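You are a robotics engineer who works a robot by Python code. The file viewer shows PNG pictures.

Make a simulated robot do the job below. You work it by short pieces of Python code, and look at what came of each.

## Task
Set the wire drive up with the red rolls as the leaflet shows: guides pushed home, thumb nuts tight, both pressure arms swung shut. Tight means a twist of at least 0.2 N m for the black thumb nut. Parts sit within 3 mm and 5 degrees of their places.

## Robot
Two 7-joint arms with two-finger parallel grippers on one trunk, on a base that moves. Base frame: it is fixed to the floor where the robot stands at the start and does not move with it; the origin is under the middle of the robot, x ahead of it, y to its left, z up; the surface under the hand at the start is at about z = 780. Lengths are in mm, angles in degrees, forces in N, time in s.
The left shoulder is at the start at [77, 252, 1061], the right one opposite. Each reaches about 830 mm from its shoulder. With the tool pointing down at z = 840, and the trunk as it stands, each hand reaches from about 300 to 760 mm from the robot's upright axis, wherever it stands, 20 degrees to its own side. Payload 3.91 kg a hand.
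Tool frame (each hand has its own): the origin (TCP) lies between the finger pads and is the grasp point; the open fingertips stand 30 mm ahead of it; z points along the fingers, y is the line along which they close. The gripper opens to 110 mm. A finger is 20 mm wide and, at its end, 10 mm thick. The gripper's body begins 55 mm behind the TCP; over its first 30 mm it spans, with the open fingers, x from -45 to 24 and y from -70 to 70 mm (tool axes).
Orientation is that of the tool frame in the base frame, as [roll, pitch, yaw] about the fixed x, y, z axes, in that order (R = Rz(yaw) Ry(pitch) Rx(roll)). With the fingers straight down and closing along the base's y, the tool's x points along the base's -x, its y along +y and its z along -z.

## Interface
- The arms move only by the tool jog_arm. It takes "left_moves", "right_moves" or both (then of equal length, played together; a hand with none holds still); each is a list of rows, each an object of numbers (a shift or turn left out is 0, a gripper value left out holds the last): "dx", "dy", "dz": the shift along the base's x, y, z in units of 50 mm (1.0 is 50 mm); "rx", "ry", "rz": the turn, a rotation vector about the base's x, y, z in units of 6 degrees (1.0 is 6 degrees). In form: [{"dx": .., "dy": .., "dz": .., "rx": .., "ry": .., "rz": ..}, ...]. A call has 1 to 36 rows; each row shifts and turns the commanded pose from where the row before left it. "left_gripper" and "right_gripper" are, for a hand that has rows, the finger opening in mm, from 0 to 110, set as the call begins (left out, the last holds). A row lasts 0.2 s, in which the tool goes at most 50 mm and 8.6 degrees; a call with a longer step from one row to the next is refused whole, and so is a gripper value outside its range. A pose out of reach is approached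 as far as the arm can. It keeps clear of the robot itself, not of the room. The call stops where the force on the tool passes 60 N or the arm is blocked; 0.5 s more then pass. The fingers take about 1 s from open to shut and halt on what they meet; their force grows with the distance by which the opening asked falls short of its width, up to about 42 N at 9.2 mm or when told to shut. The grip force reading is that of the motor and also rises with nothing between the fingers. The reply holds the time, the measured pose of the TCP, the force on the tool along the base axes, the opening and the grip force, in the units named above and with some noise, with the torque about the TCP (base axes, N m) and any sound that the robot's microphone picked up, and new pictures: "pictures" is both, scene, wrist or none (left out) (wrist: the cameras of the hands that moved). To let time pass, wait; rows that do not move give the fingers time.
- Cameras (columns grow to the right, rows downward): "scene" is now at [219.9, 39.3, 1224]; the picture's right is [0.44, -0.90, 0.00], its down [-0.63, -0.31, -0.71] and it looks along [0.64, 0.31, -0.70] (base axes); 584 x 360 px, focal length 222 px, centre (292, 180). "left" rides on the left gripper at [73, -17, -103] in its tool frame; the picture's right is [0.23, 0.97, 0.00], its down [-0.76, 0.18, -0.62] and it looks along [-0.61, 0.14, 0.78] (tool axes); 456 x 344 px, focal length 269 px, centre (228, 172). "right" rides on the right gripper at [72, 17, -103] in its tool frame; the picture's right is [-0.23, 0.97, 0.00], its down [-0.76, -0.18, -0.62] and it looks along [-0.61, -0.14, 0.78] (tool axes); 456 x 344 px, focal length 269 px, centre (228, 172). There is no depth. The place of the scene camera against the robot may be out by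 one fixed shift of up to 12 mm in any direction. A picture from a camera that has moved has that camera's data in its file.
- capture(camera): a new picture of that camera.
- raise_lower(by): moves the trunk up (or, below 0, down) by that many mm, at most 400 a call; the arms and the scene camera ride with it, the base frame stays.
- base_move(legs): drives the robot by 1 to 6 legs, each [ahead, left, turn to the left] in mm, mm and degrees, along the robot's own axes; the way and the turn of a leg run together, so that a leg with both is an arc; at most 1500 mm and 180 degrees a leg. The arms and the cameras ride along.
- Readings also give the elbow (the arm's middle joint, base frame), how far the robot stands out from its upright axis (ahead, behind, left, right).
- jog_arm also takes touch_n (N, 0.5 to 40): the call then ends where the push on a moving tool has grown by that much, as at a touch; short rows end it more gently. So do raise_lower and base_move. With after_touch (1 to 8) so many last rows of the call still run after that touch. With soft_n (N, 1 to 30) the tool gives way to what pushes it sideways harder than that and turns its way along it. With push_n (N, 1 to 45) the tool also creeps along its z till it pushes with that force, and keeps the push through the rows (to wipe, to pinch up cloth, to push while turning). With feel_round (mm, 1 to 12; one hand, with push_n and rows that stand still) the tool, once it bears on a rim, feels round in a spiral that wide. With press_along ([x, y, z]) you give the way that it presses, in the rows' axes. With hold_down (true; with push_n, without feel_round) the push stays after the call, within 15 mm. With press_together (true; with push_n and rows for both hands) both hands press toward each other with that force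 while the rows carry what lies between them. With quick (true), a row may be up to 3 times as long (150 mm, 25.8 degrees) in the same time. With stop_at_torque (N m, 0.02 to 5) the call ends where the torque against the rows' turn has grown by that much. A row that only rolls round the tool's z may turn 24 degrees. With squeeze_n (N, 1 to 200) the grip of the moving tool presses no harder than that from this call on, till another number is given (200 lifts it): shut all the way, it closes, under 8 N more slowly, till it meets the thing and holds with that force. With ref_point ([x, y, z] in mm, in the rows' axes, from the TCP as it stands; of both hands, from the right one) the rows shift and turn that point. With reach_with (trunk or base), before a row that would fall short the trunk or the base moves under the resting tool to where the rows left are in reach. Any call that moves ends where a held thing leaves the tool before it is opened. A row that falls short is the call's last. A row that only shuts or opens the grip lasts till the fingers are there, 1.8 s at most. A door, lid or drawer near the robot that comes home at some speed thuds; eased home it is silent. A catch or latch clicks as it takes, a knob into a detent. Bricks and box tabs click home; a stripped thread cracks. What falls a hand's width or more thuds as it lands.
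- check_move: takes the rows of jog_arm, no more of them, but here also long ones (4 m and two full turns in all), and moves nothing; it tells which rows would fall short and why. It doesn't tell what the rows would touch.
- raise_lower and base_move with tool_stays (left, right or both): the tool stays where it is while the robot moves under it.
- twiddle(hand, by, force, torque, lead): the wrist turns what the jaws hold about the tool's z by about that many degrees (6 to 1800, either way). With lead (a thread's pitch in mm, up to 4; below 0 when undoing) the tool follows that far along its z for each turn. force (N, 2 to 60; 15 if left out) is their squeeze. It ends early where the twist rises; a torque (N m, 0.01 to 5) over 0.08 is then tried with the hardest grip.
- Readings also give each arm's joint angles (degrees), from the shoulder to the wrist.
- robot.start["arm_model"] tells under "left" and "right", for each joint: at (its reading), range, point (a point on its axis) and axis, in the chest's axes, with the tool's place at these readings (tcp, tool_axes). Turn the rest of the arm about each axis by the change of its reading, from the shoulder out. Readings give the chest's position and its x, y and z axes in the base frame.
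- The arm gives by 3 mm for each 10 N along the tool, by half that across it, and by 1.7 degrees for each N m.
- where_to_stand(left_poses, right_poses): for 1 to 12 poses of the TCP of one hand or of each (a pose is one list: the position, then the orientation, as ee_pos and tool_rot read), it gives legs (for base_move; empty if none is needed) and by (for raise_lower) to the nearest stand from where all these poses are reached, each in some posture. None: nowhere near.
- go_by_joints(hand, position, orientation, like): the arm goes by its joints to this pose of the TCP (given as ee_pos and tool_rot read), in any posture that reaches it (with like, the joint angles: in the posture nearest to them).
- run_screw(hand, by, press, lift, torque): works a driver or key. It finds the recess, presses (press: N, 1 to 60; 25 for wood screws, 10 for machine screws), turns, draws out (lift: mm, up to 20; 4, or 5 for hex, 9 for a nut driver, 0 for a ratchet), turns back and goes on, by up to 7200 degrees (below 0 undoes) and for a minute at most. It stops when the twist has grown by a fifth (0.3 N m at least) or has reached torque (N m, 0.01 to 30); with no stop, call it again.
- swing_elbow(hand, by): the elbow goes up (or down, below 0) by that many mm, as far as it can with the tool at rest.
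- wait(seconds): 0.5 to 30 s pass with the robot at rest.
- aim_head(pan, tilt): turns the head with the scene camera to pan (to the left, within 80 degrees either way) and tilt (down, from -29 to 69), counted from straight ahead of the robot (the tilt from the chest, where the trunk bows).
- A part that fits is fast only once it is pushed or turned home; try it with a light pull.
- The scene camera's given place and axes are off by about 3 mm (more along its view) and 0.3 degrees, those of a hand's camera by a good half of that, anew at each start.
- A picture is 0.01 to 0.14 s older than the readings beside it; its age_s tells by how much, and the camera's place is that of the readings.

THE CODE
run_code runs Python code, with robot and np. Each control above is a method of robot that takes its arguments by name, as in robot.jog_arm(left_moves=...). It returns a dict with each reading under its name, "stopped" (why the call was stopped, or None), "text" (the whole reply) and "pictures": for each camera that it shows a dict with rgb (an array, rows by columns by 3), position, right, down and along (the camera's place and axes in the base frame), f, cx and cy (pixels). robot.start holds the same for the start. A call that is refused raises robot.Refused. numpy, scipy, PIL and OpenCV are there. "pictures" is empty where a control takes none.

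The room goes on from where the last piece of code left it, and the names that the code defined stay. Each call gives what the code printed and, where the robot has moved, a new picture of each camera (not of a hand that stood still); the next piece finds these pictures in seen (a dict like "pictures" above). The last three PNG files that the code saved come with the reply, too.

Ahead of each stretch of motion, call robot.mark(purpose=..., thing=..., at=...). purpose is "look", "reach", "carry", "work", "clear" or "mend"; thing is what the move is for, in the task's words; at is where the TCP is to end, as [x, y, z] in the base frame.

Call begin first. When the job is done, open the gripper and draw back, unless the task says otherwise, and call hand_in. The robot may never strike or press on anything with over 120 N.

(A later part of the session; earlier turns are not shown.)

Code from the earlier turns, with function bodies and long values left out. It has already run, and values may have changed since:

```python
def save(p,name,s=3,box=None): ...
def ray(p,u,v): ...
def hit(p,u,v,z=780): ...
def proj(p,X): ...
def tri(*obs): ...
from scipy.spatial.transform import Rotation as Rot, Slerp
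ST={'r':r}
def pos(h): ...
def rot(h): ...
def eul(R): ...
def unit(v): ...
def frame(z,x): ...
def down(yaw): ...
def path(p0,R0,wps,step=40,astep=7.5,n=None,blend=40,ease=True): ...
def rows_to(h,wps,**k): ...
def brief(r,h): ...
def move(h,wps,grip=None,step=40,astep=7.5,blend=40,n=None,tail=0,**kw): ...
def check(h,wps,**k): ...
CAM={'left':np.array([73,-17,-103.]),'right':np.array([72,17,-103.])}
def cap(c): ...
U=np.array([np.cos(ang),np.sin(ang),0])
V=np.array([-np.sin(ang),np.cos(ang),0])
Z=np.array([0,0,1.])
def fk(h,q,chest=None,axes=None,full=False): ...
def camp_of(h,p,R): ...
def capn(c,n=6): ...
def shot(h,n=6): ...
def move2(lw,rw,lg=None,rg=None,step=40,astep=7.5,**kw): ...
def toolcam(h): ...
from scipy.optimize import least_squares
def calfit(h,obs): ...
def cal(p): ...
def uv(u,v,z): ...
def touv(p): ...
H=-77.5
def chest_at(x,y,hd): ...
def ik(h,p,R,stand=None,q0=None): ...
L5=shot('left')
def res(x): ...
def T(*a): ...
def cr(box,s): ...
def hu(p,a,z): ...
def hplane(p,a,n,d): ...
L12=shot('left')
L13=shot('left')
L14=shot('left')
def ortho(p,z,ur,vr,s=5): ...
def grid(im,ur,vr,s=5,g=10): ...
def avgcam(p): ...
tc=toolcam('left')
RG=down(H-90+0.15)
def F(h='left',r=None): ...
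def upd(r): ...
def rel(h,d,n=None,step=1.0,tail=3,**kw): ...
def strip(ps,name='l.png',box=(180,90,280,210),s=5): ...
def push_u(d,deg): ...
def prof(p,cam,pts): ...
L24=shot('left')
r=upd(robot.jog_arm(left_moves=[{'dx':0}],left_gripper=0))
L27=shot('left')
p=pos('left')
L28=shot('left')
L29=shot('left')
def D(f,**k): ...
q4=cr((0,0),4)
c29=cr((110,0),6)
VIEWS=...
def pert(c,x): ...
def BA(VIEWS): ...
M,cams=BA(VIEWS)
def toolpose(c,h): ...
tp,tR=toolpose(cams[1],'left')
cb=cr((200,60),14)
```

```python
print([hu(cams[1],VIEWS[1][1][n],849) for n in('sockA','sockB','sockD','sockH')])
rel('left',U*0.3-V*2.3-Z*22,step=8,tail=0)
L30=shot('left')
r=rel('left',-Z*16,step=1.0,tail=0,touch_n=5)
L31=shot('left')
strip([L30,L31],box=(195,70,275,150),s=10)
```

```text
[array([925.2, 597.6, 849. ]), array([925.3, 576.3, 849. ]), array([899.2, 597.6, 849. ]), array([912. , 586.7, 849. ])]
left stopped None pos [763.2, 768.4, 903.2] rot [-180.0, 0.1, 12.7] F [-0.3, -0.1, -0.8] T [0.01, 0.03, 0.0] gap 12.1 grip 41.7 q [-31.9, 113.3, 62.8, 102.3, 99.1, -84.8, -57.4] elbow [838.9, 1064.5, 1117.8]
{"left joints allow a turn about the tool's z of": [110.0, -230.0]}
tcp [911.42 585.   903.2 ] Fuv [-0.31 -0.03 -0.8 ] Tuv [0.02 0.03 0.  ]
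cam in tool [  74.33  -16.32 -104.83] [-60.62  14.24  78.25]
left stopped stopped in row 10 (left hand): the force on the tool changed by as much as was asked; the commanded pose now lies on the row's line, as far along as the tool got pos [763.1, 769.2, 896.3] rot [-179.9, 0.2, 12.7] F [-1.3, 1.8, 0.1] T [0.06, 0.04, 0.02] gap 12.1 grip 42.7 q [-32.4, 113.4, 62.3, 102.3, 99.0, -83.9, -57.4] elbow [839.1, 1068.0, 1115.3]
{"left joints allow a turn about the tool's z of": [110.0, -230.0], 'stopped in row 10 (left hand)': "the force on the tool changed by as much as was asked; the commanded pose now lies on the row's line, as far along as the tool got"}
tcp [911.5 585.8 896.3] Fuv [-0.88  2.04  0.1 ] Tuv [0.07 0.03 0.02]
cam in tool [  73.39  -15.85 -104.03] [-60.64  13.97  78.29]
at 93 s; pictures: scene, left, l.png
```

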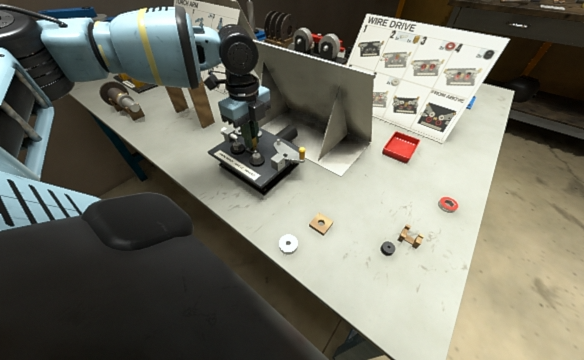

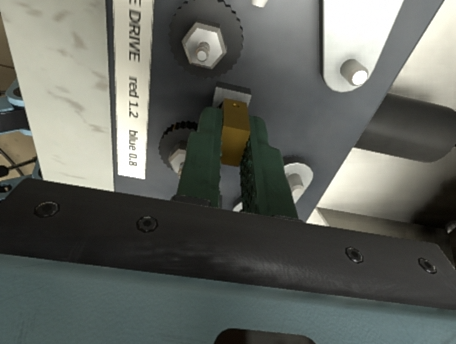

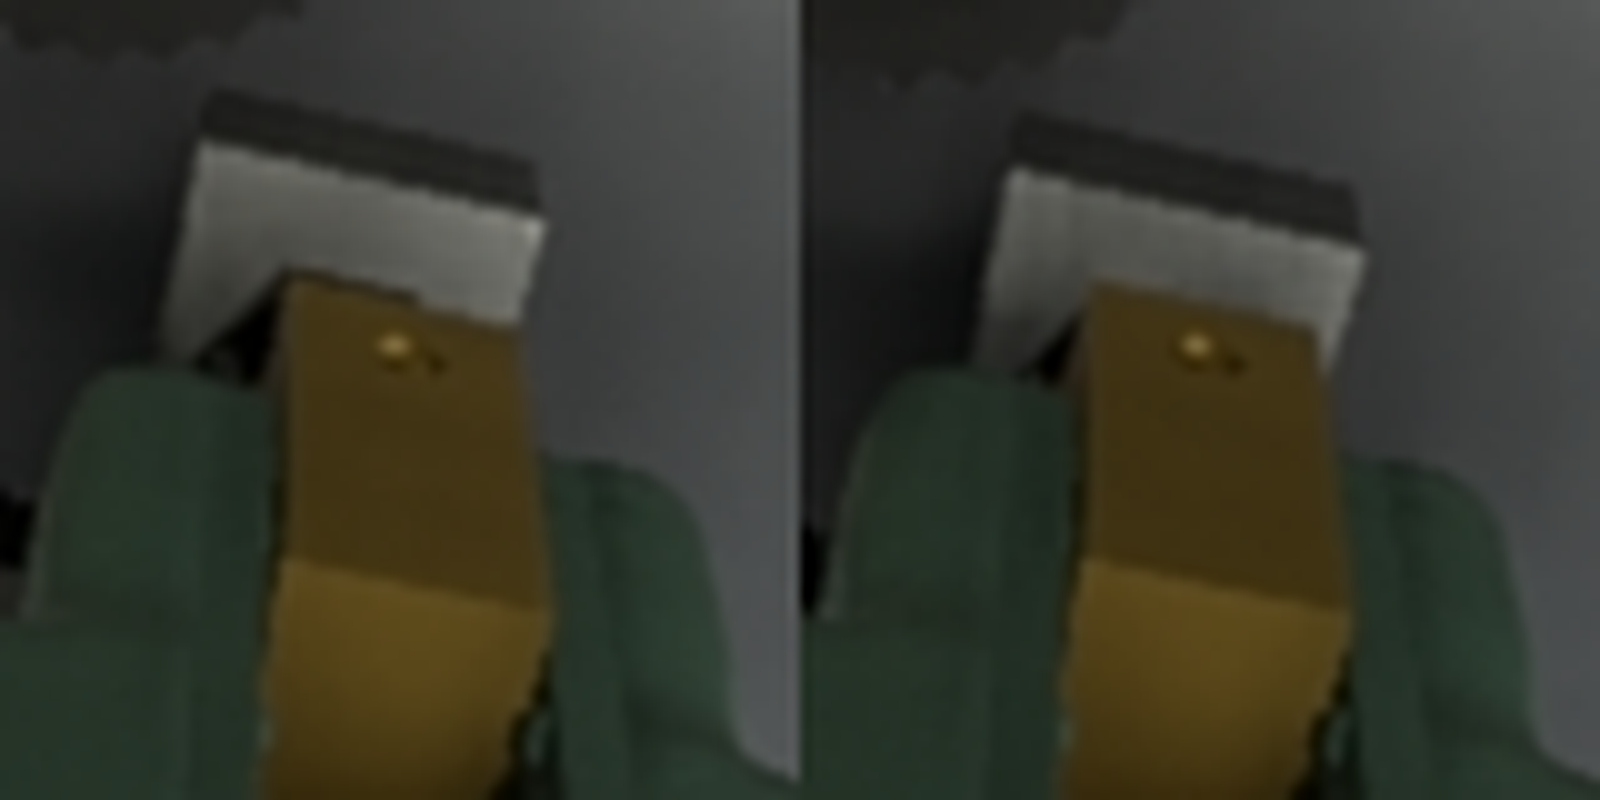

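```python
cc=cr((195,70),10)
for z in (46,47,48,49):
    a_,b_=hit(tc,*cc(207,168),z),hit(tc,*cc(567,252),z);print(z,(a_+b_)/2,np.linalg.norm(a_-b_))
rel('left',V*1.0-U*0.4,step=1,tail=0)
r=rel('left',-Z*10,step=1.0,tail=0,touch_n=8)
L32=shot('left')
strip([L31,L32],box=(195,70,275,150),s=10)
```

```text
46 [15.08 -1.73 46.  ] 21.214688017551502
47 [14.7  -1.62 47.  ] 21.357347560016017
48 [14.31 -1.5  48.  ] 21.500007102480534
49 [13.93 -1.39 49.  ] 21.642666644945056
left stopped None pos [763.1, 769.2, 896.4] rot [-180.0, 0.1, 12.7] F [-1.4, 0.5, -0.3] T [0.04, 0.05, -0.02] gap 12.1 grip 41.8 q [-32.3, 113.3, 62.3, 102.5, 98.8, -83.9, -57.2] elbow [843.4, 1067.5, 1113.7]
{"left joints allow a turn about the tool's z of": [110.0, -230.0]}
tcp [911.5 585.8 896.4] Fuv [-1.26  0.79 -0.3 ] Tuv [ 0.05  0.04 -0.02]
left stopped None pos [761.4, 771.0, 889.3] rot [-180.0, 0.3, 12.7] F [-2.7, 2.9, 4.7] T [0.06, 0.1, 0.0] gap 12.1 grip 42.2 q [-32.9, 113.2, 61.8, 102.8, 98.5, -82.8, -57.2] elbow [840.8, 1068.8, 1114.7]
{"left joints allow a turn about the tool's z of": [110.0, -230.0], 'heard': 'snap'}
tcp [910.23 587.93 889.3 ] Fuv [-2.01  3.42  4.7 ] Tuv [0.08 0.08 0.  ]
cam in tool [  74.45  -15.29 -104.19] [-60.73  14.16  78.18]
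at 96 s; pictures: scene, left, l.png
```

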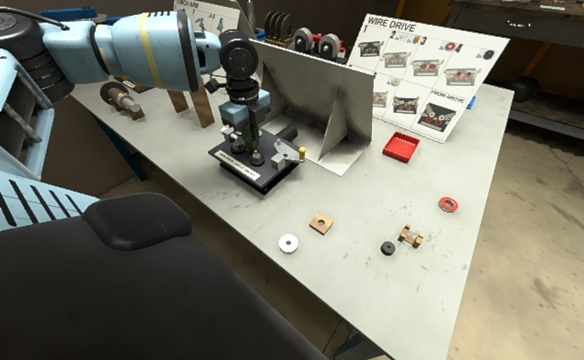

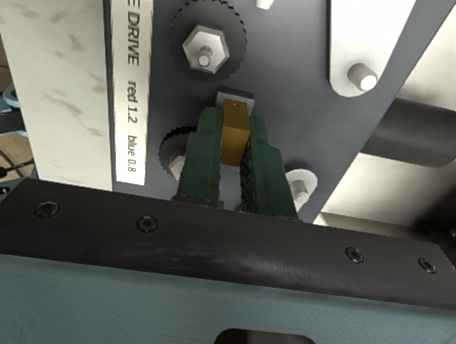

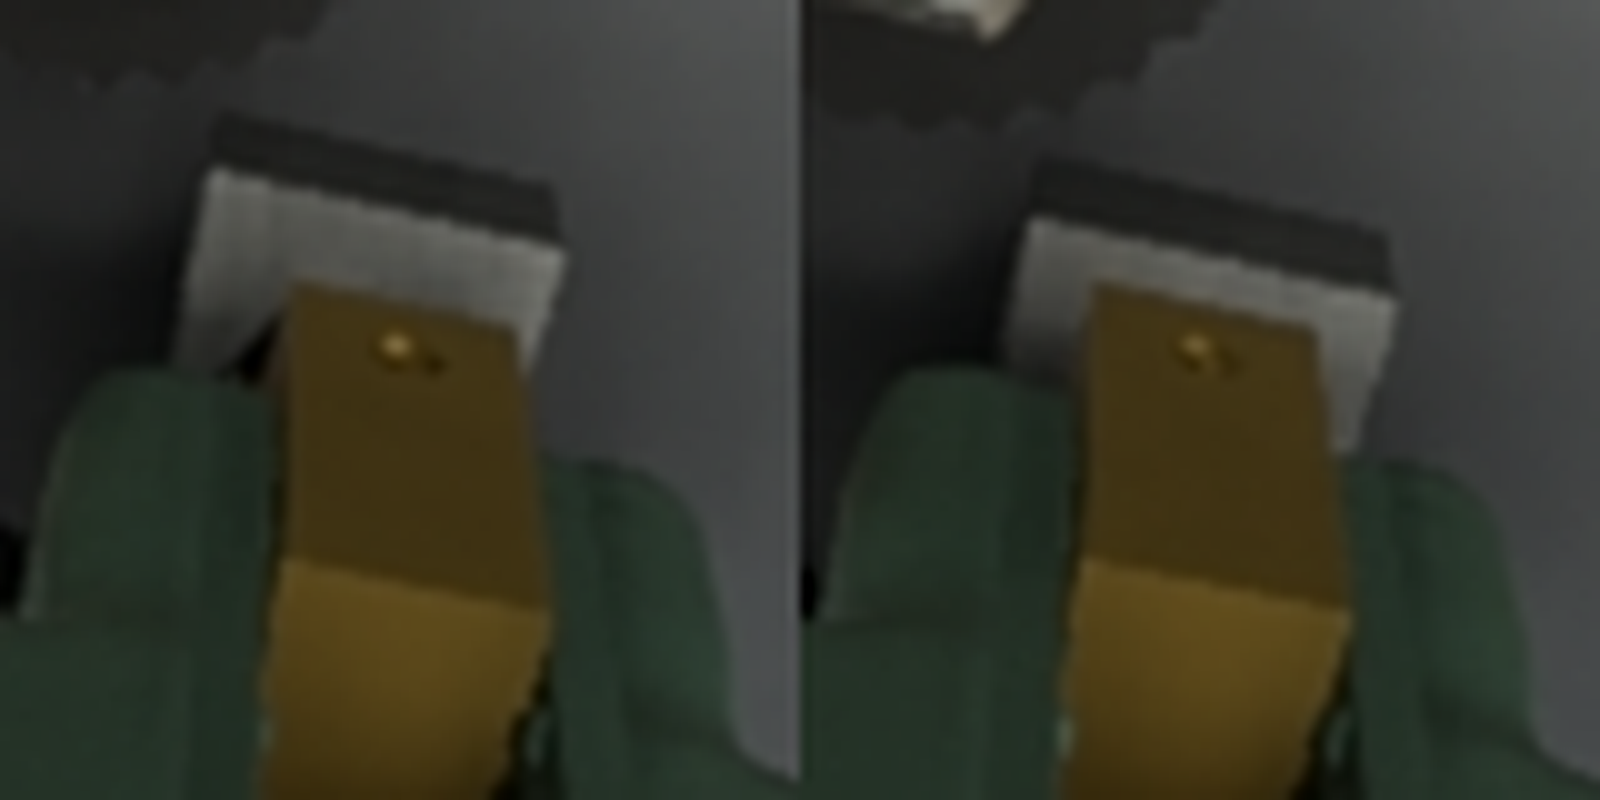

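```python
robot.mark(purpose="work",thing="middle guide",at=pos('left').tolist())
rel('left',V*1.2-U*0.8+Z*3.0,step=1,tail=4)
L33=shot('left')
if ST['r']['left_mean force'][2]>-2.5: rel('left',Z*1.3,step=1,tail=4)
L34=shot('left')
strip([L32,L34],box=(195,70,275,150),s=10)
```

```text
left stopped None pos [761.4, 771.0, 889.3] rot [-180.0, 0.2, 12.7] F [0.4, 1.2, -2.6] T [-0.02, 0.07, 0.01] gap 12.1 grip 42.2 q [-32.8, 113.1, 61.7, 103.0, 98.4, -82.8, -57.0] elbow [843.1, 1067.3, 1113.9]
{'left_mean force': [-0.48, 0.0, -2.57], 'right_mean force': [-0.24, 0.1, -1.04], "left joints allow a turn about the tool's z of": [110.0, -230.0]}
tcp [910.23 587.93 889.3 ] Fuv [-0.47  0.1  -2.57] Tuv [-0.    0.07  0.01]
cam in tool [  74.54  -15.31 -104.06] [-60.84  14.16  78.09]
cam in tool [  74.54  -15.31 -104.06] [-60.84  14.16  78.09]
at 98 s; pictures: scene, l.png
```

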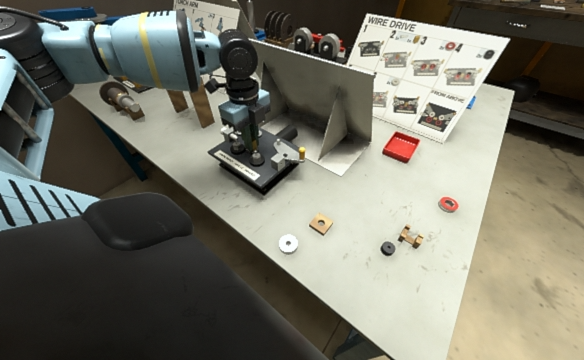

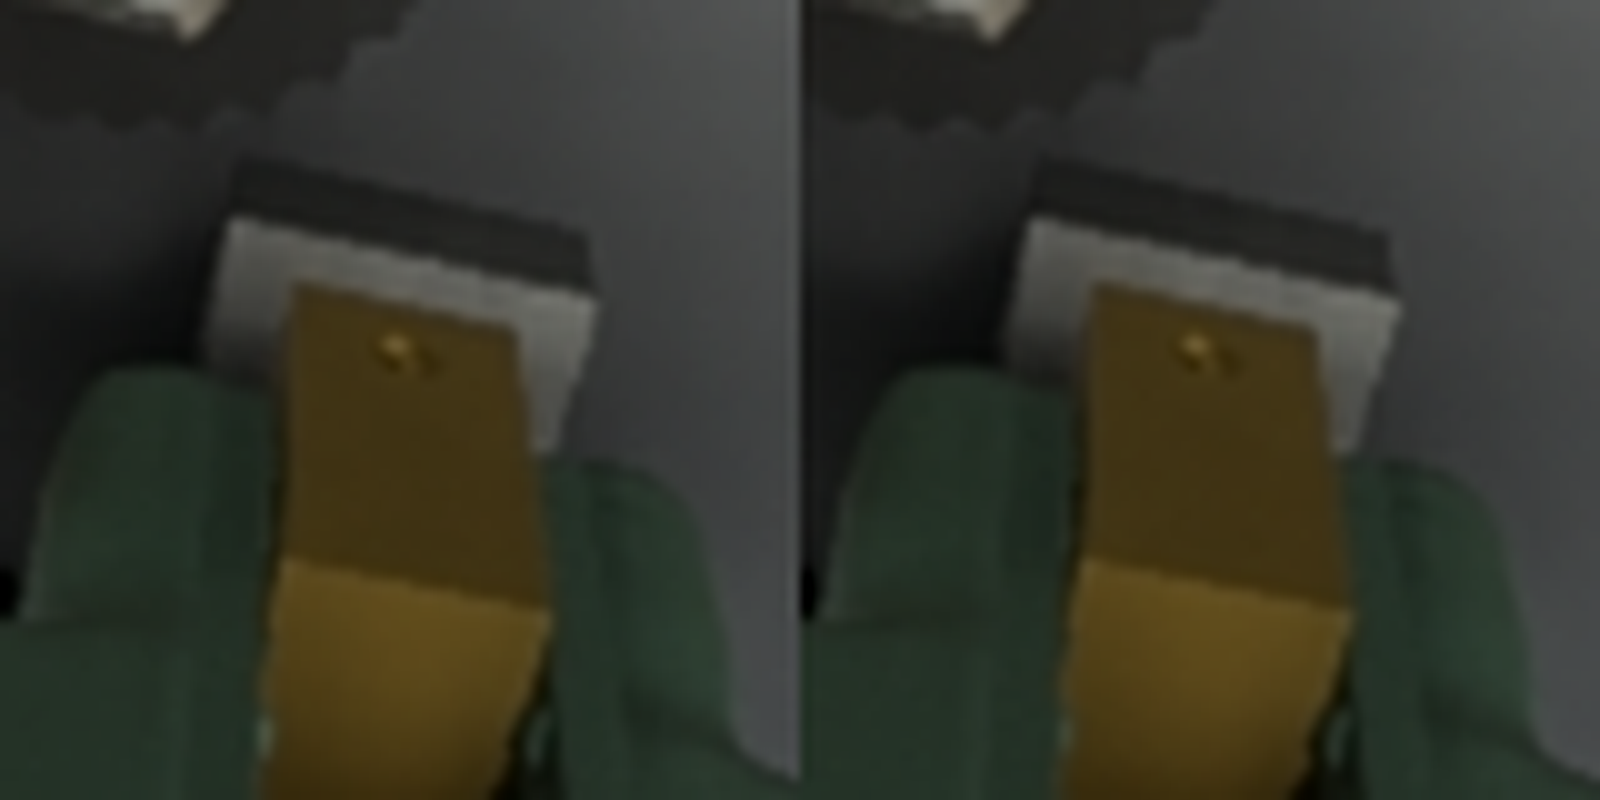

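```python
robot.mark(purpose="clear",thing="middle guide",at=uv(911,588,935).tolist())
p=pos('left')
r=upd(robot.jog_arm(left_moves=[{'dz':-0.8/50},{'dx':0}]+rows_to('left',[(p+Z*45,RG)],step=20),left_gripper=32))
robot.mark(purpose="mend",thing="inlet guide",at=uv(1025,587.3,883).tolist())
move('left',[(uv(1025,587.3,935),RG),(uv(1025,587.3,883),RG)],step=25,blend=12)
L35=shot('left')
r=upd(robot.jog_arm(left_moves=[{'dx':0}]*4,left_gripper=0));brief(r,'left');F()
L36=shot('left')
strip([L35,L36],s=8)
```

```text
left stopped None pos [873.7, 794.6, 882.6] rot [-179.5, 0.1, 12.8] F [0.3, 0.7, 0.1] T [-0.01, 0.05, 0.03] gap 32.3 grip 0.0 q [-33.3, 106.6, 60.6, 89.3, 97.0, -84.7, -76.3] elbow [849.0, 1099.3, 1100.0]
{"left joints allow a turn about the tool's z of": [90.0, -250.0]}
cam in tool [  73.73  -17.04 -104.58] [-60.54  14.14  78.32]
left stopped None pos [872.2, 794.7, 881.5] rot [-179.5, 0.1, 12.8] F [1.0, -0.6, -0.1] T [-0.01, 0.01, 0.01] gap 20.1 grip 42.1 q [-33.2, 106.7, 60.6, 89.3, 97.1, -84.9, -76.3] elbow [849.0, 1099.3, 1100.0]
{'left_mean force': [-0.07, -0.07, -0.21], 'right_mean force': [0.23, -0.05, -0.89], "left joints allow a turn about the tool's z of": [90.0, -250.0]}
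tcp [1023.53  587.08  881.5 ] Fuv [-0.08 -0.05 -0.21] Tuv [-0.01  0.01  0.01]
cam in tool [  74.72  -16.92 -104.89] [-60.57  14.29  78.27]
at 103 s; pictures: scene, left, l.png
```

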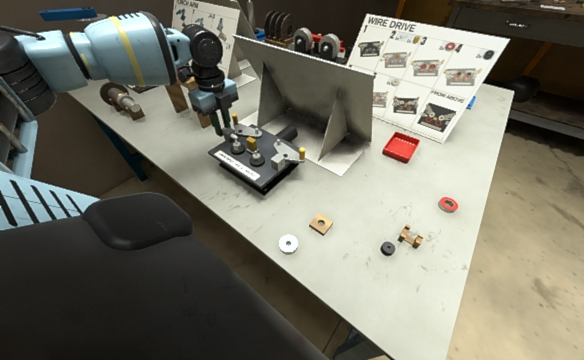

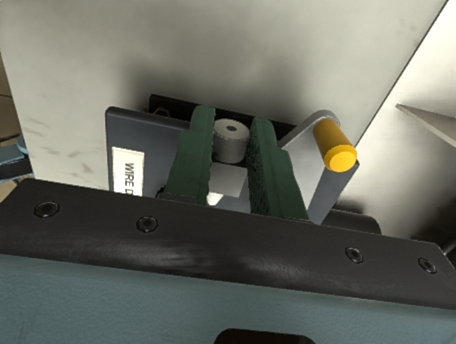

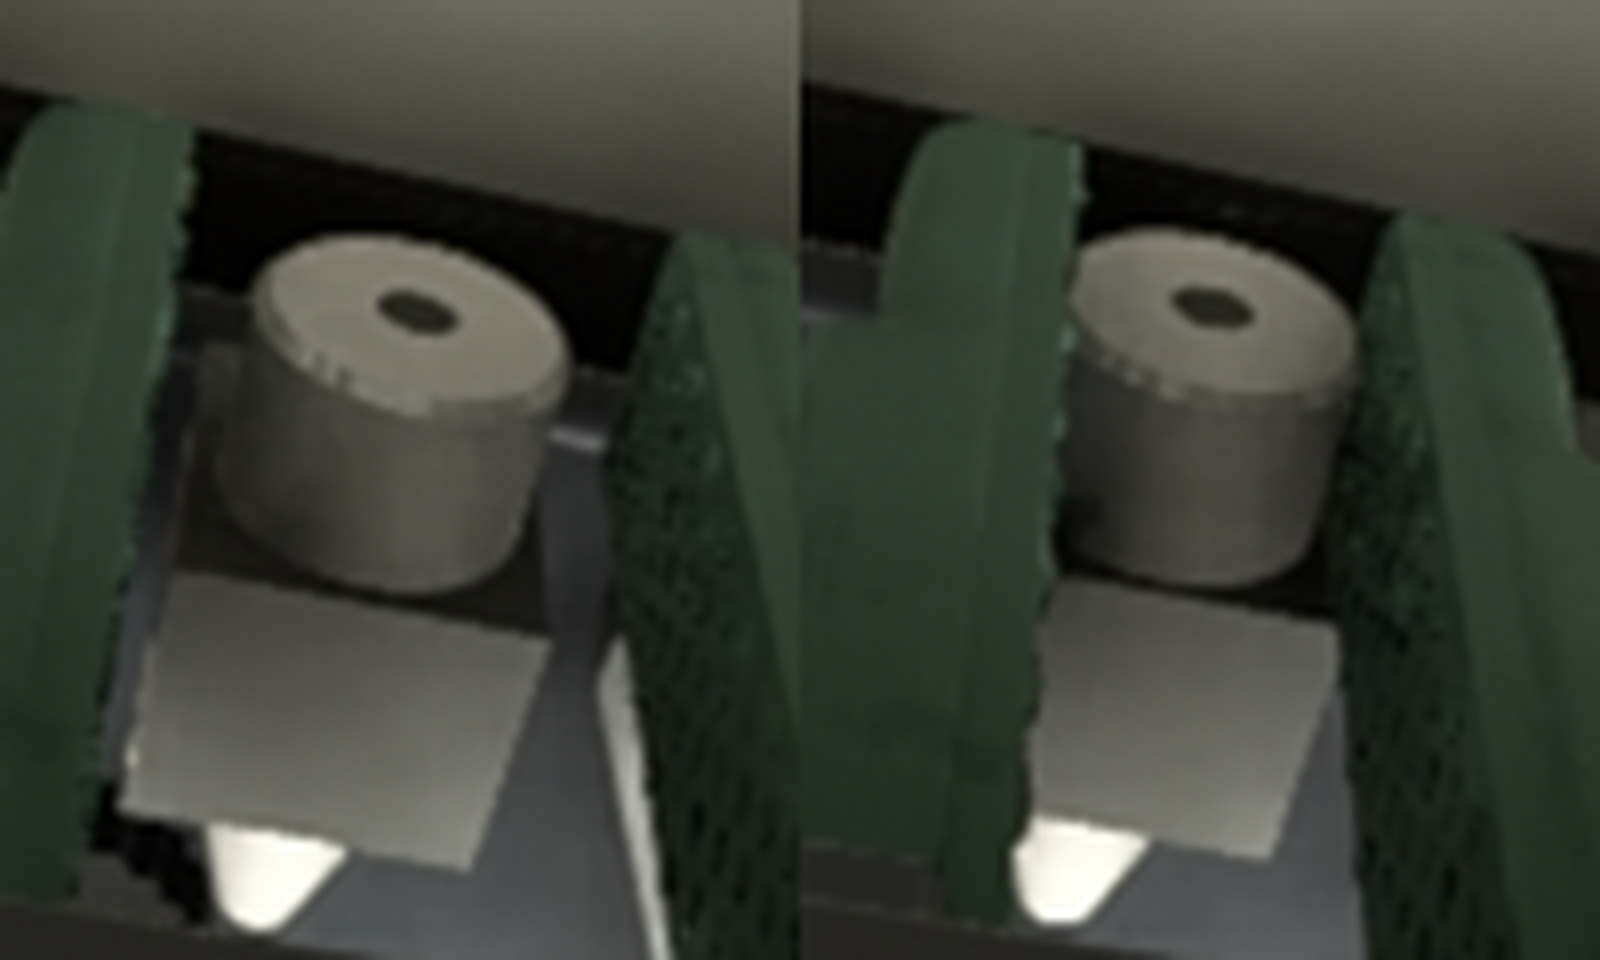

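```python
xs=np.arange(-9,-19,-0.5)
def gapprof(p): print(prof(p,tc,np.array([[x,0,13] for x in xs])).round())
gapprof(L36)
rel('left',U*1.1,step=0.6,tail=5)
L37=shot('left');gapprof(L37)
if touv(np.array(ST['r']['left_mean force']))[0]>-1.5:
    rel('left',U*46+Z*0.5,step=8,tail=0)
    rel('left',-U*40,step=3,tail=2,touch_n=4)
    L38=shot('left')
    if not ST['r']['stopped']:
        rel('left',-U*13,step=1,tail=3,touch_n=14)
    L39=shot('left');gapprof(L39)
    strip([L38,L39],s=8)
```

```text
[64. 64. 64. 64. 64. 55. 33. 35. 60. 75. 77. 76. 76. 76. 76. 77. 79. 80.
 81. 82.]
left stopped None pos [872.2, 794.7, 881.5] rot [-179.5, 0.1, 12.8] F [0.5, -0.3, -0.4] T [0.01, -0.05, 0.02] gap 20.1 grip 42.0 q [-33.2, 106.7, 60.6, 89.3, 97.1, -84.9, -76.3] elbow [849.0, 1099.3, 1100.0]
{'left_mean force': [0.28, -0.15, -0.01], 'right_mean force': [-0.21, 0.14, -0.95], "left joints allow a turn about the tool's z of": [90.0, -250.0]}
tcp [1023.53  587.08  881.5 ] Fuv [ 0.24 -0.21 -0.01] Tuv [-0.   -0.05  0.02]
cam in tool [  74.82  -16.9  -104.89] [-60.58  14.29  78.27]
[65. 64. 64. 65. 65. 56. 33. 34. 58. 74. 76. 75. 75. 75. 76. 77. 79. 80.
 81. 81.]
left stopped None pos [919.9, 804.8, 883.1] rot [-179.6, 0.2, 12.8] F [-0.7, 0.2, -0.3] T [-0.02, 0.01, 0.02] gap 20.1 grip 41.5 q [-32.9, 106.1, 59.6, 81.2, 97.7, -85.1, -84.9] elbow [847.7, 1103.7, 1097.7]
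{"left joints allow a turn about the tool's z of": [80.0, -250.0]}
tcp [1072.29  586.62  883.1 ] Fuv [-0.64  0.35 -0.3 ] Tuv [-0.02  0.01  0.02]
left stopped None pos [880.2, 796.7, 883.2] rot [-179.5, 0.1, 12.8] F [0.1, 0.4, -0.1] T [-0.06, 0.0, 0.02] gap 20.1 grip 42.2 q [-31.9, 106.7, 59.0, 88.3, 97.5, -84.6, -77.5] elbow [850.2, 1099.3, 1100.0]
{'left_mean force': [-0.03, -0.06, 0.15], 'right_mean force': [-0.15, 0.33, -1.01], "left joints allow a turn about the tool's z of": [90.0, -250.0]}
tcp [1031.77  587.3   883.2 ] Fuv [-0.04 -0.05  0.15] Tuv [-0.06  0.01  0.02]
cam in tool [  74.07  -16.76 -104.79] [-60.55  14.06  78.35]
left stopped stopped in row 15 (left hand): the force on the tool changed by as much as was asked; the commanded pose now lies on the row's line, as far along as the tool got pos [874.5, 795.1, 882.6] rot [-179.7, -0.7, 13.0] F [4.5, 0.6, -1.6] T [-0.03, -0.09, -0.05] gap 20.1 grip 41.6 q [-31.5, 106.9, 58.6, 89.9, 96.8, -84.5, -75.4] elbow [846.3, 1100.0, 1102.5]
{"left joints allow a turn about the tool's z of": [90.0, -240.0], 'stopped in row 15 (left hand)': "the force on the tool changed by as much as was asked; the commanded pose now lies on the row's line, as far along as the tool got"}
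tcp [1025.86  586.98  882.6 ] Fuv [ 4.52 -0.39 -1.6 ] Tuv [-0.05 -0.08 -0.05]
cam in tool [  72.69  -16.9  -104.23] [-60.68  14.07  78.23]
[67. 66. 66. 66. 62. 47. 31. 45. 72. 77. 75. 75. 76. 77. 77. 79. 80. 82.
 83. 84.]
at 113 s; pictures: scene, l.png
```

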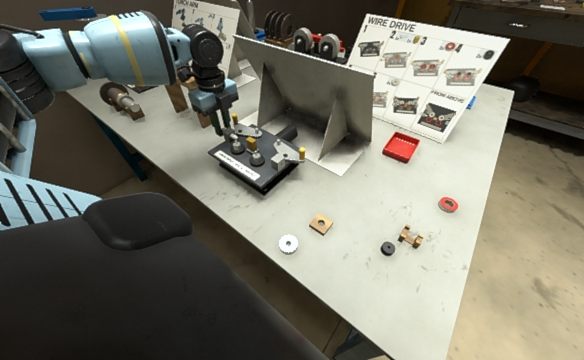

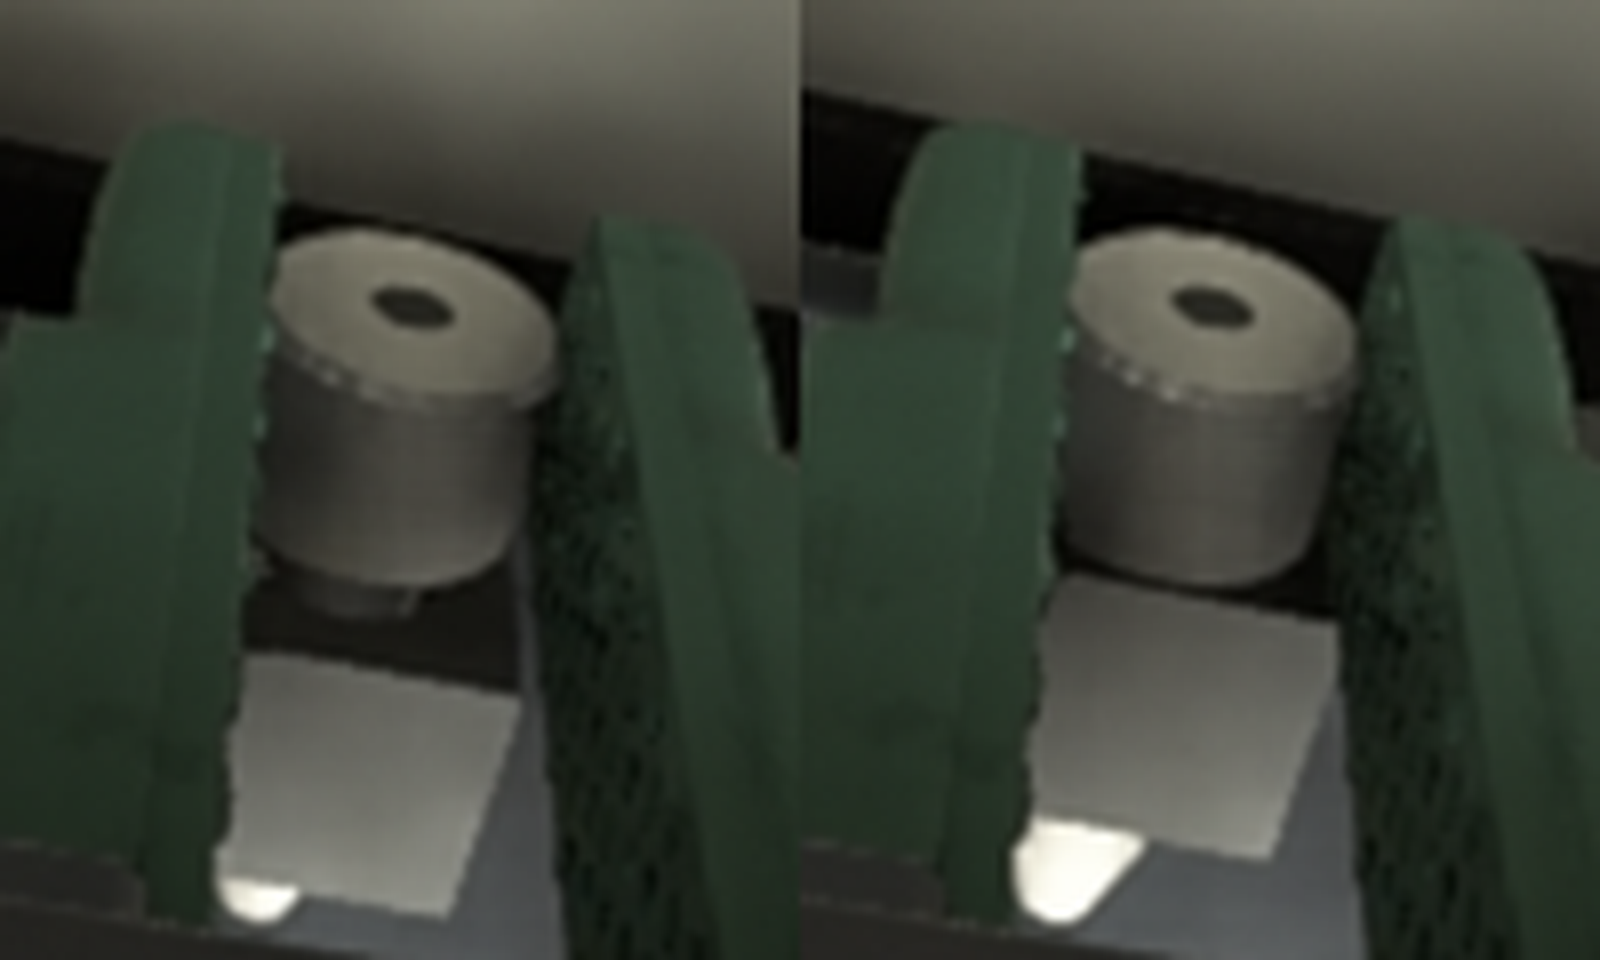

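```python
robot.mark(purpose="clear",thing="inlet guide",at=uv(960,700,1020).tolist())
p=pos('left')
w=[(p+U*1.5+Z*8,None),(p+U*1.5+Z*45,RG)]
r=upd(robot.jog_arm(left_moves=[{'dx':U[0]*0.6/50,'dy':U[1]*0.6/50},{'dx':0}]+rows_to('left',w,step=12,blend=4),left_gripper=36));brief(r,'left')
L40=shot('left');save(L40,'l.png',4,(0,0,456,240))
for su,sv in [(760,1075),(800,1075),(830,1075)]:
    s=(*uv(su,sv,0)[:2],H);print(su,sv)
    for h,p,yw in [('right',(878,607,880),70),('right',(946,607,880),110),('right',(946,607,950),110),('right',(451,387,812),0),('right',(519,589,812),0),('right',(687,711,812),0),('left',(1040,540,900),-90),('left',(946,607,900),-90),('right',(785,540,900),0)]:
        q,e,el=ik(h,uv(*p),down(H+yw),s);print(h,p,q,e,touv(el).round())
```

```text
left stopped None pos [875.1, 795.3, 926.6] rot [-179.8, -0.1, 12.6] F [-0.2, 0.9, -0.1] T [0.02, 0.02, 0.01] gap 36.2 grip 0.0 q [-26.6, 107.2, 59.8, 88.5, 98.9, -90.3, -77.0] elbow [848.1, 1102.8, 1113.0]
{"left joints allow a turn about the tool's z of": [90.0, -250.0]}
cam in tool [  74.08  -16.95 -105.31] [-60.87  14.14  78.08]
760 1075
right (878, 607, 880) [126.  -7. -93.  77.  95. -87.  13.] 0.0 [ 577.  672. 1083.]
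right (946, 607, 880) [126. -20. -94.  59.  96. -87. -31.] 0.0 [ 651.  697. 1080.]
right (946, 607, 950) [133. -21. -89.  56. 100. -93. -33.] 0.0 [ 654.  703. 1117.]
right (451, 387, 812) [117.  26. -91.  43.  89. -84.  17.] 0.0 [ 389.  688. 1033.]
right (519, 589, 812) [119.  51. -96. 111.  85. -83.  60.] 0.0 [ 269.  766. 1043.]
right (687, 711, 812) [116.  28. -95. 126.  81. -87.  99.] 0.0 [ 380.  692. 1023.]
left (1040, 540, 900) [-35. 132.  64.  99. 104. -79. -43.] 0.0 [1240.  769. 1143.]
left (946, 607, 900) [-35. 138.  68. 114. 102. -77. -22.] 0.0 [1214.  748. 1151.]
right (785, 540, 900) [128.   6. -94.  78.  97. -89.  71.] 0.0 [ 503.  666. 1094.]
800 1075
right (878, 607, 880) [126.   0. -93.  85.  94. -87.  14.] 0.0 [ 575.  666. 1082.]
right (946, 607, 880) [126. -12. -93.  70.  95. -87. -28.] 0.0 [ 646.  680. 1081.]
right (946, 607, 950) [132. -12. -88.  68.  99. -93. -29.] 0.0 [ 648.  685. 1117.]
right (451, 387, 812) [117.  28. -90.  40.  89. -85.  12.] 0.0 [ 417.  692. 1031.]
right (519, 589, 812) [119.  56. -96. 110.  85. -82.  55.] 0.0 [ 288.  789. 1045.]
right (687, 711, 812) [115.  35. -95. 130.  80. -87.  95.] 0.0 [ 379.  713. 1024.]
left (1040, 540, 900) [-36. 137.  65. 100. 104. -78. -38.] 0.0 [1259.  750. 1147.]
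left (946, 607, 900) [-39. 144.  72. 112. 102. -79. -17.] 0.0 [1226.  726. 1144.]
right (785, 540, 900) [128.  13. -93.  84.  96. -89.  71.] 0.0 [ 504.  669. 1093.]
830 1075
right (878, 607, 880) [126.   6. -93.  91.  94. -88.  15.] 0.0 [ 575.  665. 1080.]
right (946, 607, 880) [126.  -6. -93.  77.  94. -88. -27.] 0.0 [ 644.  672. 1081.]
right (946, 607, 950) [132.  -7. -88.  75.  99. -94. -27.] 0.0 [ 646.  676. 1116.]
right (451, 387, 812) [116.  29. -86.  36.  86. -86.   7.] 0.0 [ 444.  695. 1027.]
right (519, 589, 812) [119.  60. -96. 110.  85. -82.  50.] 0.0 [ 305.  807. 1047.]
right (687, 711, 812) [115.  41. -95. 133.  80. -87.  92.] 0.0 [ 380.  732. 1026.]
left (1040, 540, 900) [-37. 141.  67.  99. 104. -78. -35.] 0.0 [1271.  737. 1146.]
left (946, 607, 900) [-53. 145.  90. 112.  94. -89. -13.] 7.7 [1248.  710. 1082.]
right (785, 540, 900) [128.  17. -93.  88.  95. -89.  70.] 0.0 [ 507.  674. 1091.]
at 116 s; pictures: scene, left, l.png
```

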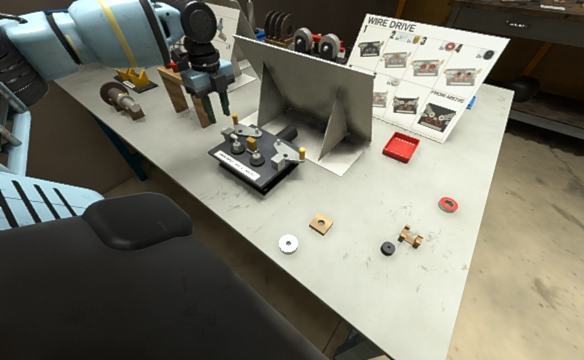

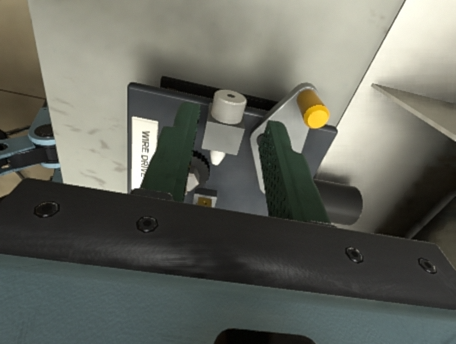

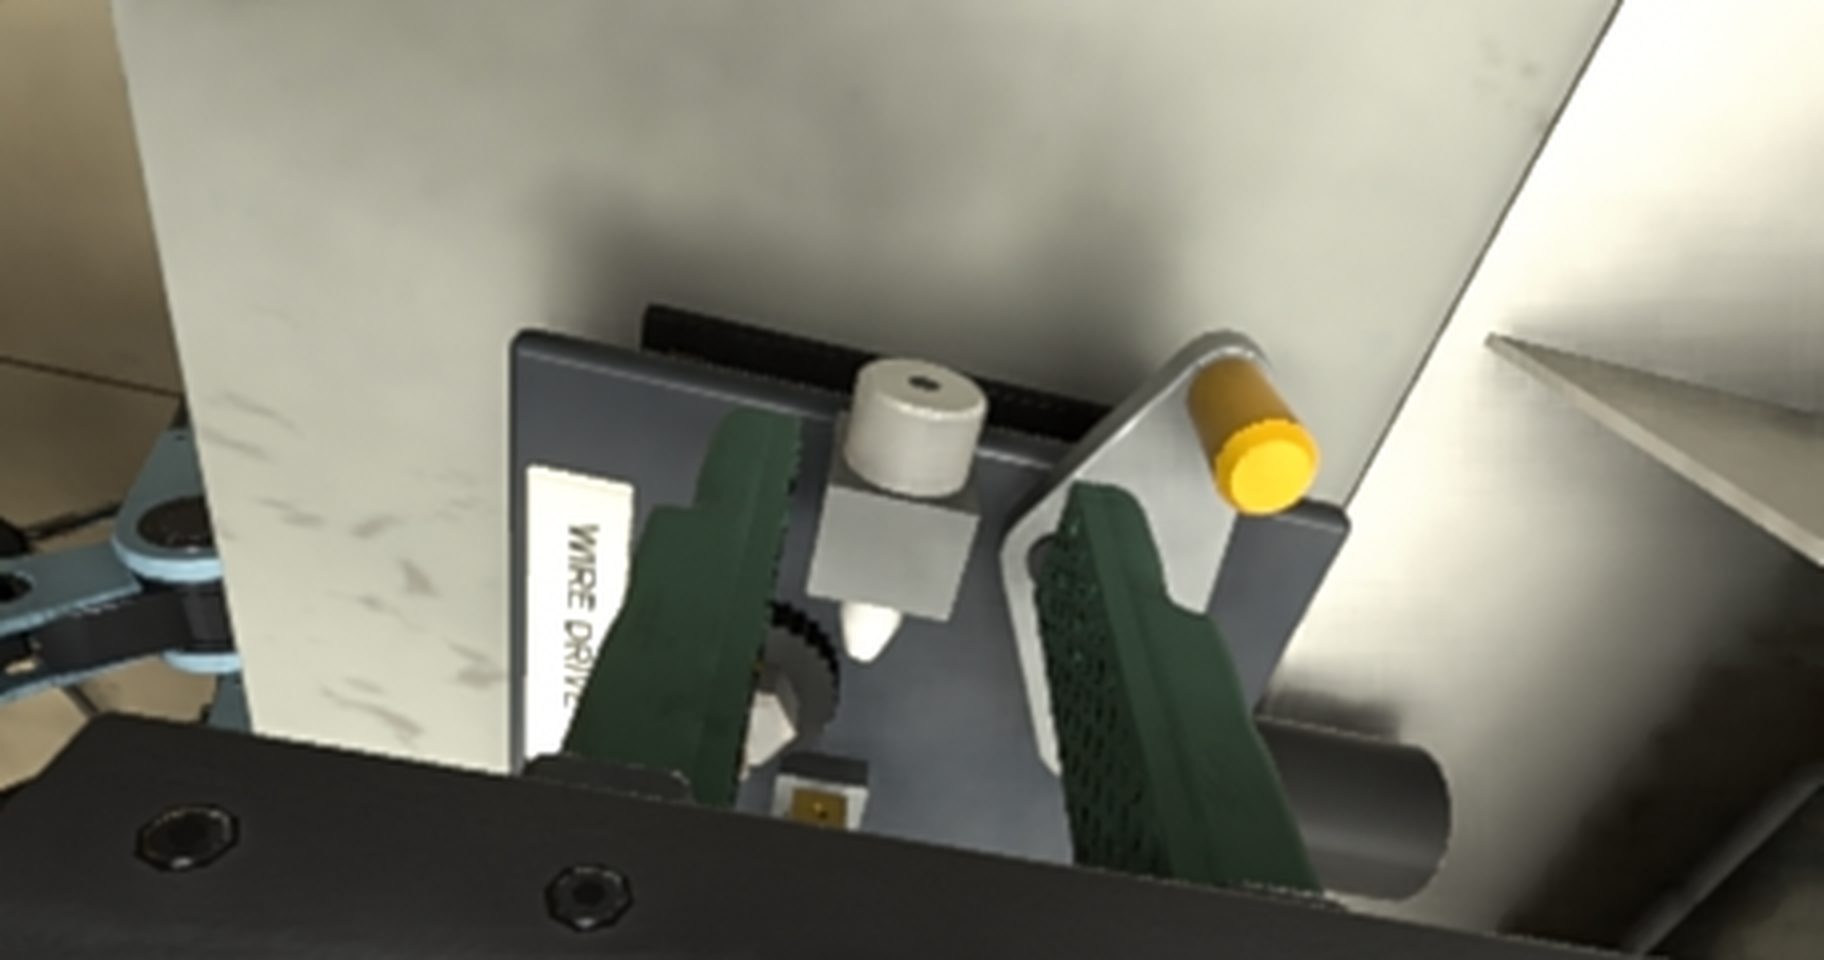

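```python
tr=toolcam('right')
def hexfit(pts):
    pts=np.array(pts)[:,:2];c=pts.mean(0);d=pts-c
    a=np.degrees(np.angle(np.mean(np.exp(6j*np.arctan2(d[:,1],d[:,0]))))/6)
    return c.round(2),round(a,1),np.linalg.norm(d,axis=1).round(1)
for z in(20,21,22): print(hexfit([hit(tr,x/4,y/4,z) for x,y in [(886,456),(977,468),(1001,544),(945,603),(861,597),(826,521)]]),np.linalg.norm(hit(tr,766/4,525/4,z)-hit(tr,1066/4,515/4,z)))
for z in(858,860,862):
    print(hexfit([hu(cams[1],c29(*q),z) for q in [(503,187),(583,84),(706,110),(737,240),(657,335),(545,305)]]),hexfit([hu(cams[2],q4(*q),z) for q in [(859,207),(903,150),(971,164),(990,234),(946,285),(885,272)]]))
print('gear',hu(cams[2],q4(815,185),850),hu(cams[2],q4(1033,195),850),hu(cams[2],q4(925,78),850),hu(cams[2],q4(920,310),850))
print('stud',hu(cams[2],q4(922,247),872),hu(cams[1],c29(615,255),872))
R5=shot('right');save(R5,'r.png',10,(180,80,280,175))
```

```text
(array([ 0.32, -0.03]), np.float64(-7.8), array([11.8, 12.3, 11.4, 11.7, 12.5, 11.9])) 39.278606433892186
(array([-0.25, -0.16]), np.float64(-7.8), array([11.9, 12.4, 11.5, 11.8, 12.6, 12. ])) 39.59624588412208
(array([-0.82, -0.29]), np.float64(-7.8), array([12. , 12.5, 11.6, 11.9, 12.7, 12.1])) 39.91388533435198
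(array([947.12, 607.65]), np.float64(-29.5), array([11.5, 11.3, 11.9, 11.4, 11.6, 11.5])) (array([875.12, 606.9 ]), np.float64(-27.1), array([11.6, 11.6, 11.6, 11.4, 11.6, 11.2]))
(array([947.52, 607.63]), np.float64(-29.5), array([11.4, 11.2, 11.8, 11.2, 11.5, 11.4])) (array([875.63, 607.07]), np.float64(-27.2), array([11.4, 11.5, 11.5, 11.3, 11.5, 11.1]))
(array([947.97, 607.63]), np.float64(-29.6), array([11.3, 11. , 11.6, 11.1, 11.3, 11.2])) (array([876.15, 607.2 ]), np.float64(-27.3), array([11.3, 11.4, 11.4, 11.1, 11.4, 11. ]))
gear [874.2 626.6 850. ] [881.5 588.9 850. ] [894.7 611.8 850. ] [857.2 603.5 850. ]
stud [874.6 607.5 872. ] [946.6 607.6 872. ]
cam in tool [  69.95   16.68 -104.33] [-60.69 -14.06  78.22]
at 116 s; pictures: r.png
```

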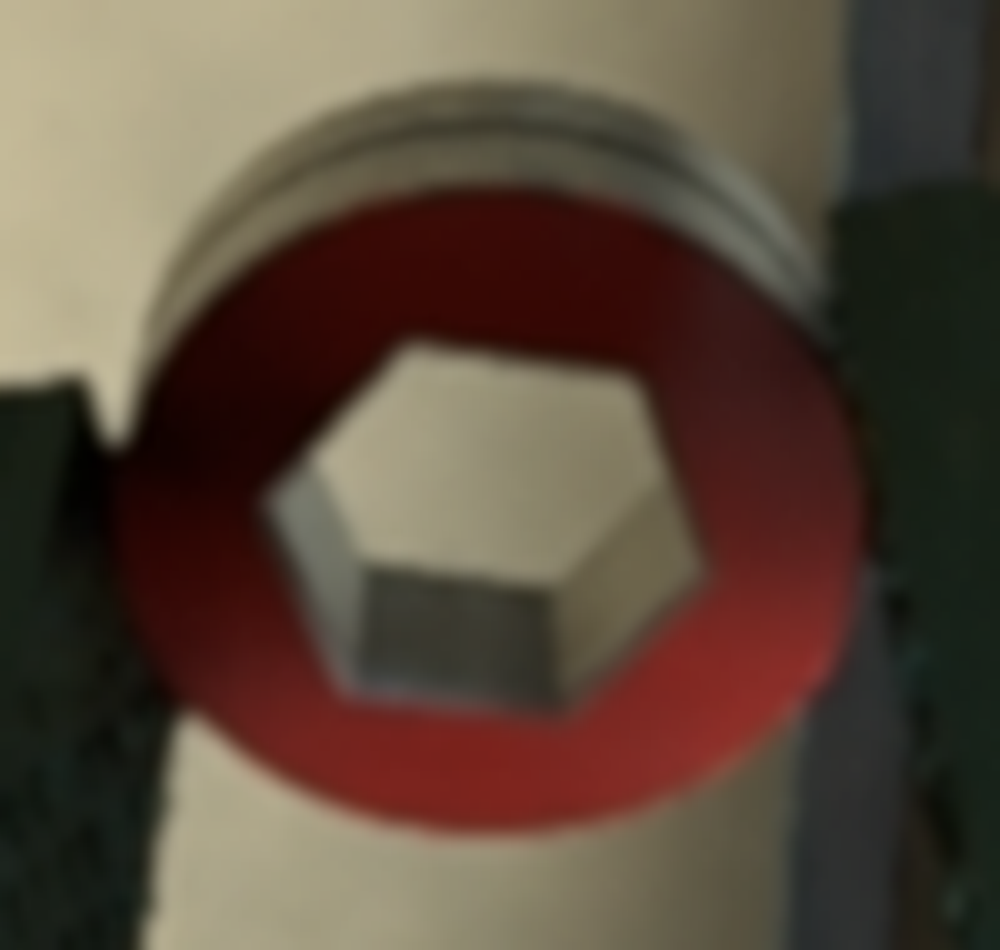

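```python
RB=down(12.5-37)
lw=[(uv(1020,595,970),RG),(uv(890,760,1050),down(H-60))]
rw=[(uv(585,607,950),RB)]
move2(lw,rw,only_check=True)
robot.mark(purpose="carry",thing="red roll",at=uv(875.8,607.3,883).tolist())
move2(lw,rw)
print(touv(pos('left')),touv(pos('right')),touv(np.array(ST['r']['left_elbow'])))
r=upd(robot.base_move(legs=[[0,290,0]]))
print(r['stopped'],r.get('cut short'),touv(np.array([*r['robot x, y, heading'][:2],0])));brief(r,'right');print(touv(pos('right')))
R6=shot('right');save(R6,'r.png',4,(0,0,456,240))
```

```text
every row is in reach
left stopped None pos [703.2, 934.2, 1051.4] rot [179.7, 0.3, 42.4] F [-0.5, 0.9, 0.4] T [0.02, 0.0, -0.01] gap 36.2 grip 0.0 q [-1.0, 96.2, 68.8, 129.1, 117.8, -112.7, -10.5] elbow [851.4, 1173.8, 1109.1]
{"left joints allow a turn about the tool's z of": [160.0, -180.0], "right joints allow a turn about the tool's z of": [140.0, -200.0]}
right stopped None pos [439.8, 718.7, 948.3] rot [-179.9, 0.0, 155.6] F [-0.3, 1.1, -1.7] T [0.02, 0.0, 0.01] gap 38.7 grip 41.8 q [130.5, -0.4, -86.6, 82.0, 97.6, -94.5, 30.3] elbow [133.8, 718.8, 1112.6]
{"left joints allow a turn about the tool's z of": [160.0, -180.0], "right joints allow a turn about the tool's z of": [140.0, -200.0]}
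[ 888.73  759.86 1051.4 ] [584.93 606.47 948.3 ] [1085.28  961.7  1109.1 ]
None None [ 795.29 1079.46    0.  ]
right stopped None pos [725.4, 782.5, 949.7] rot [-179.9, 0.0, 155.4] F [0.5, 0.1, -0.8] T [0.03, 0.02, 0.0] gap 38.7 grip 41.9 q [130.6, -0.4, -86.5, 81.9, 97.6, -94.6, 30.3] elbow [419.4, 783.6, 1111.5]
[877.57 606.95 949.7 ]
cam in tool [  71.1    16.76 -104.43] [-60.73 -14.01  78.2 ]
at 121 s; pictures: scene, right, left, r.png
```

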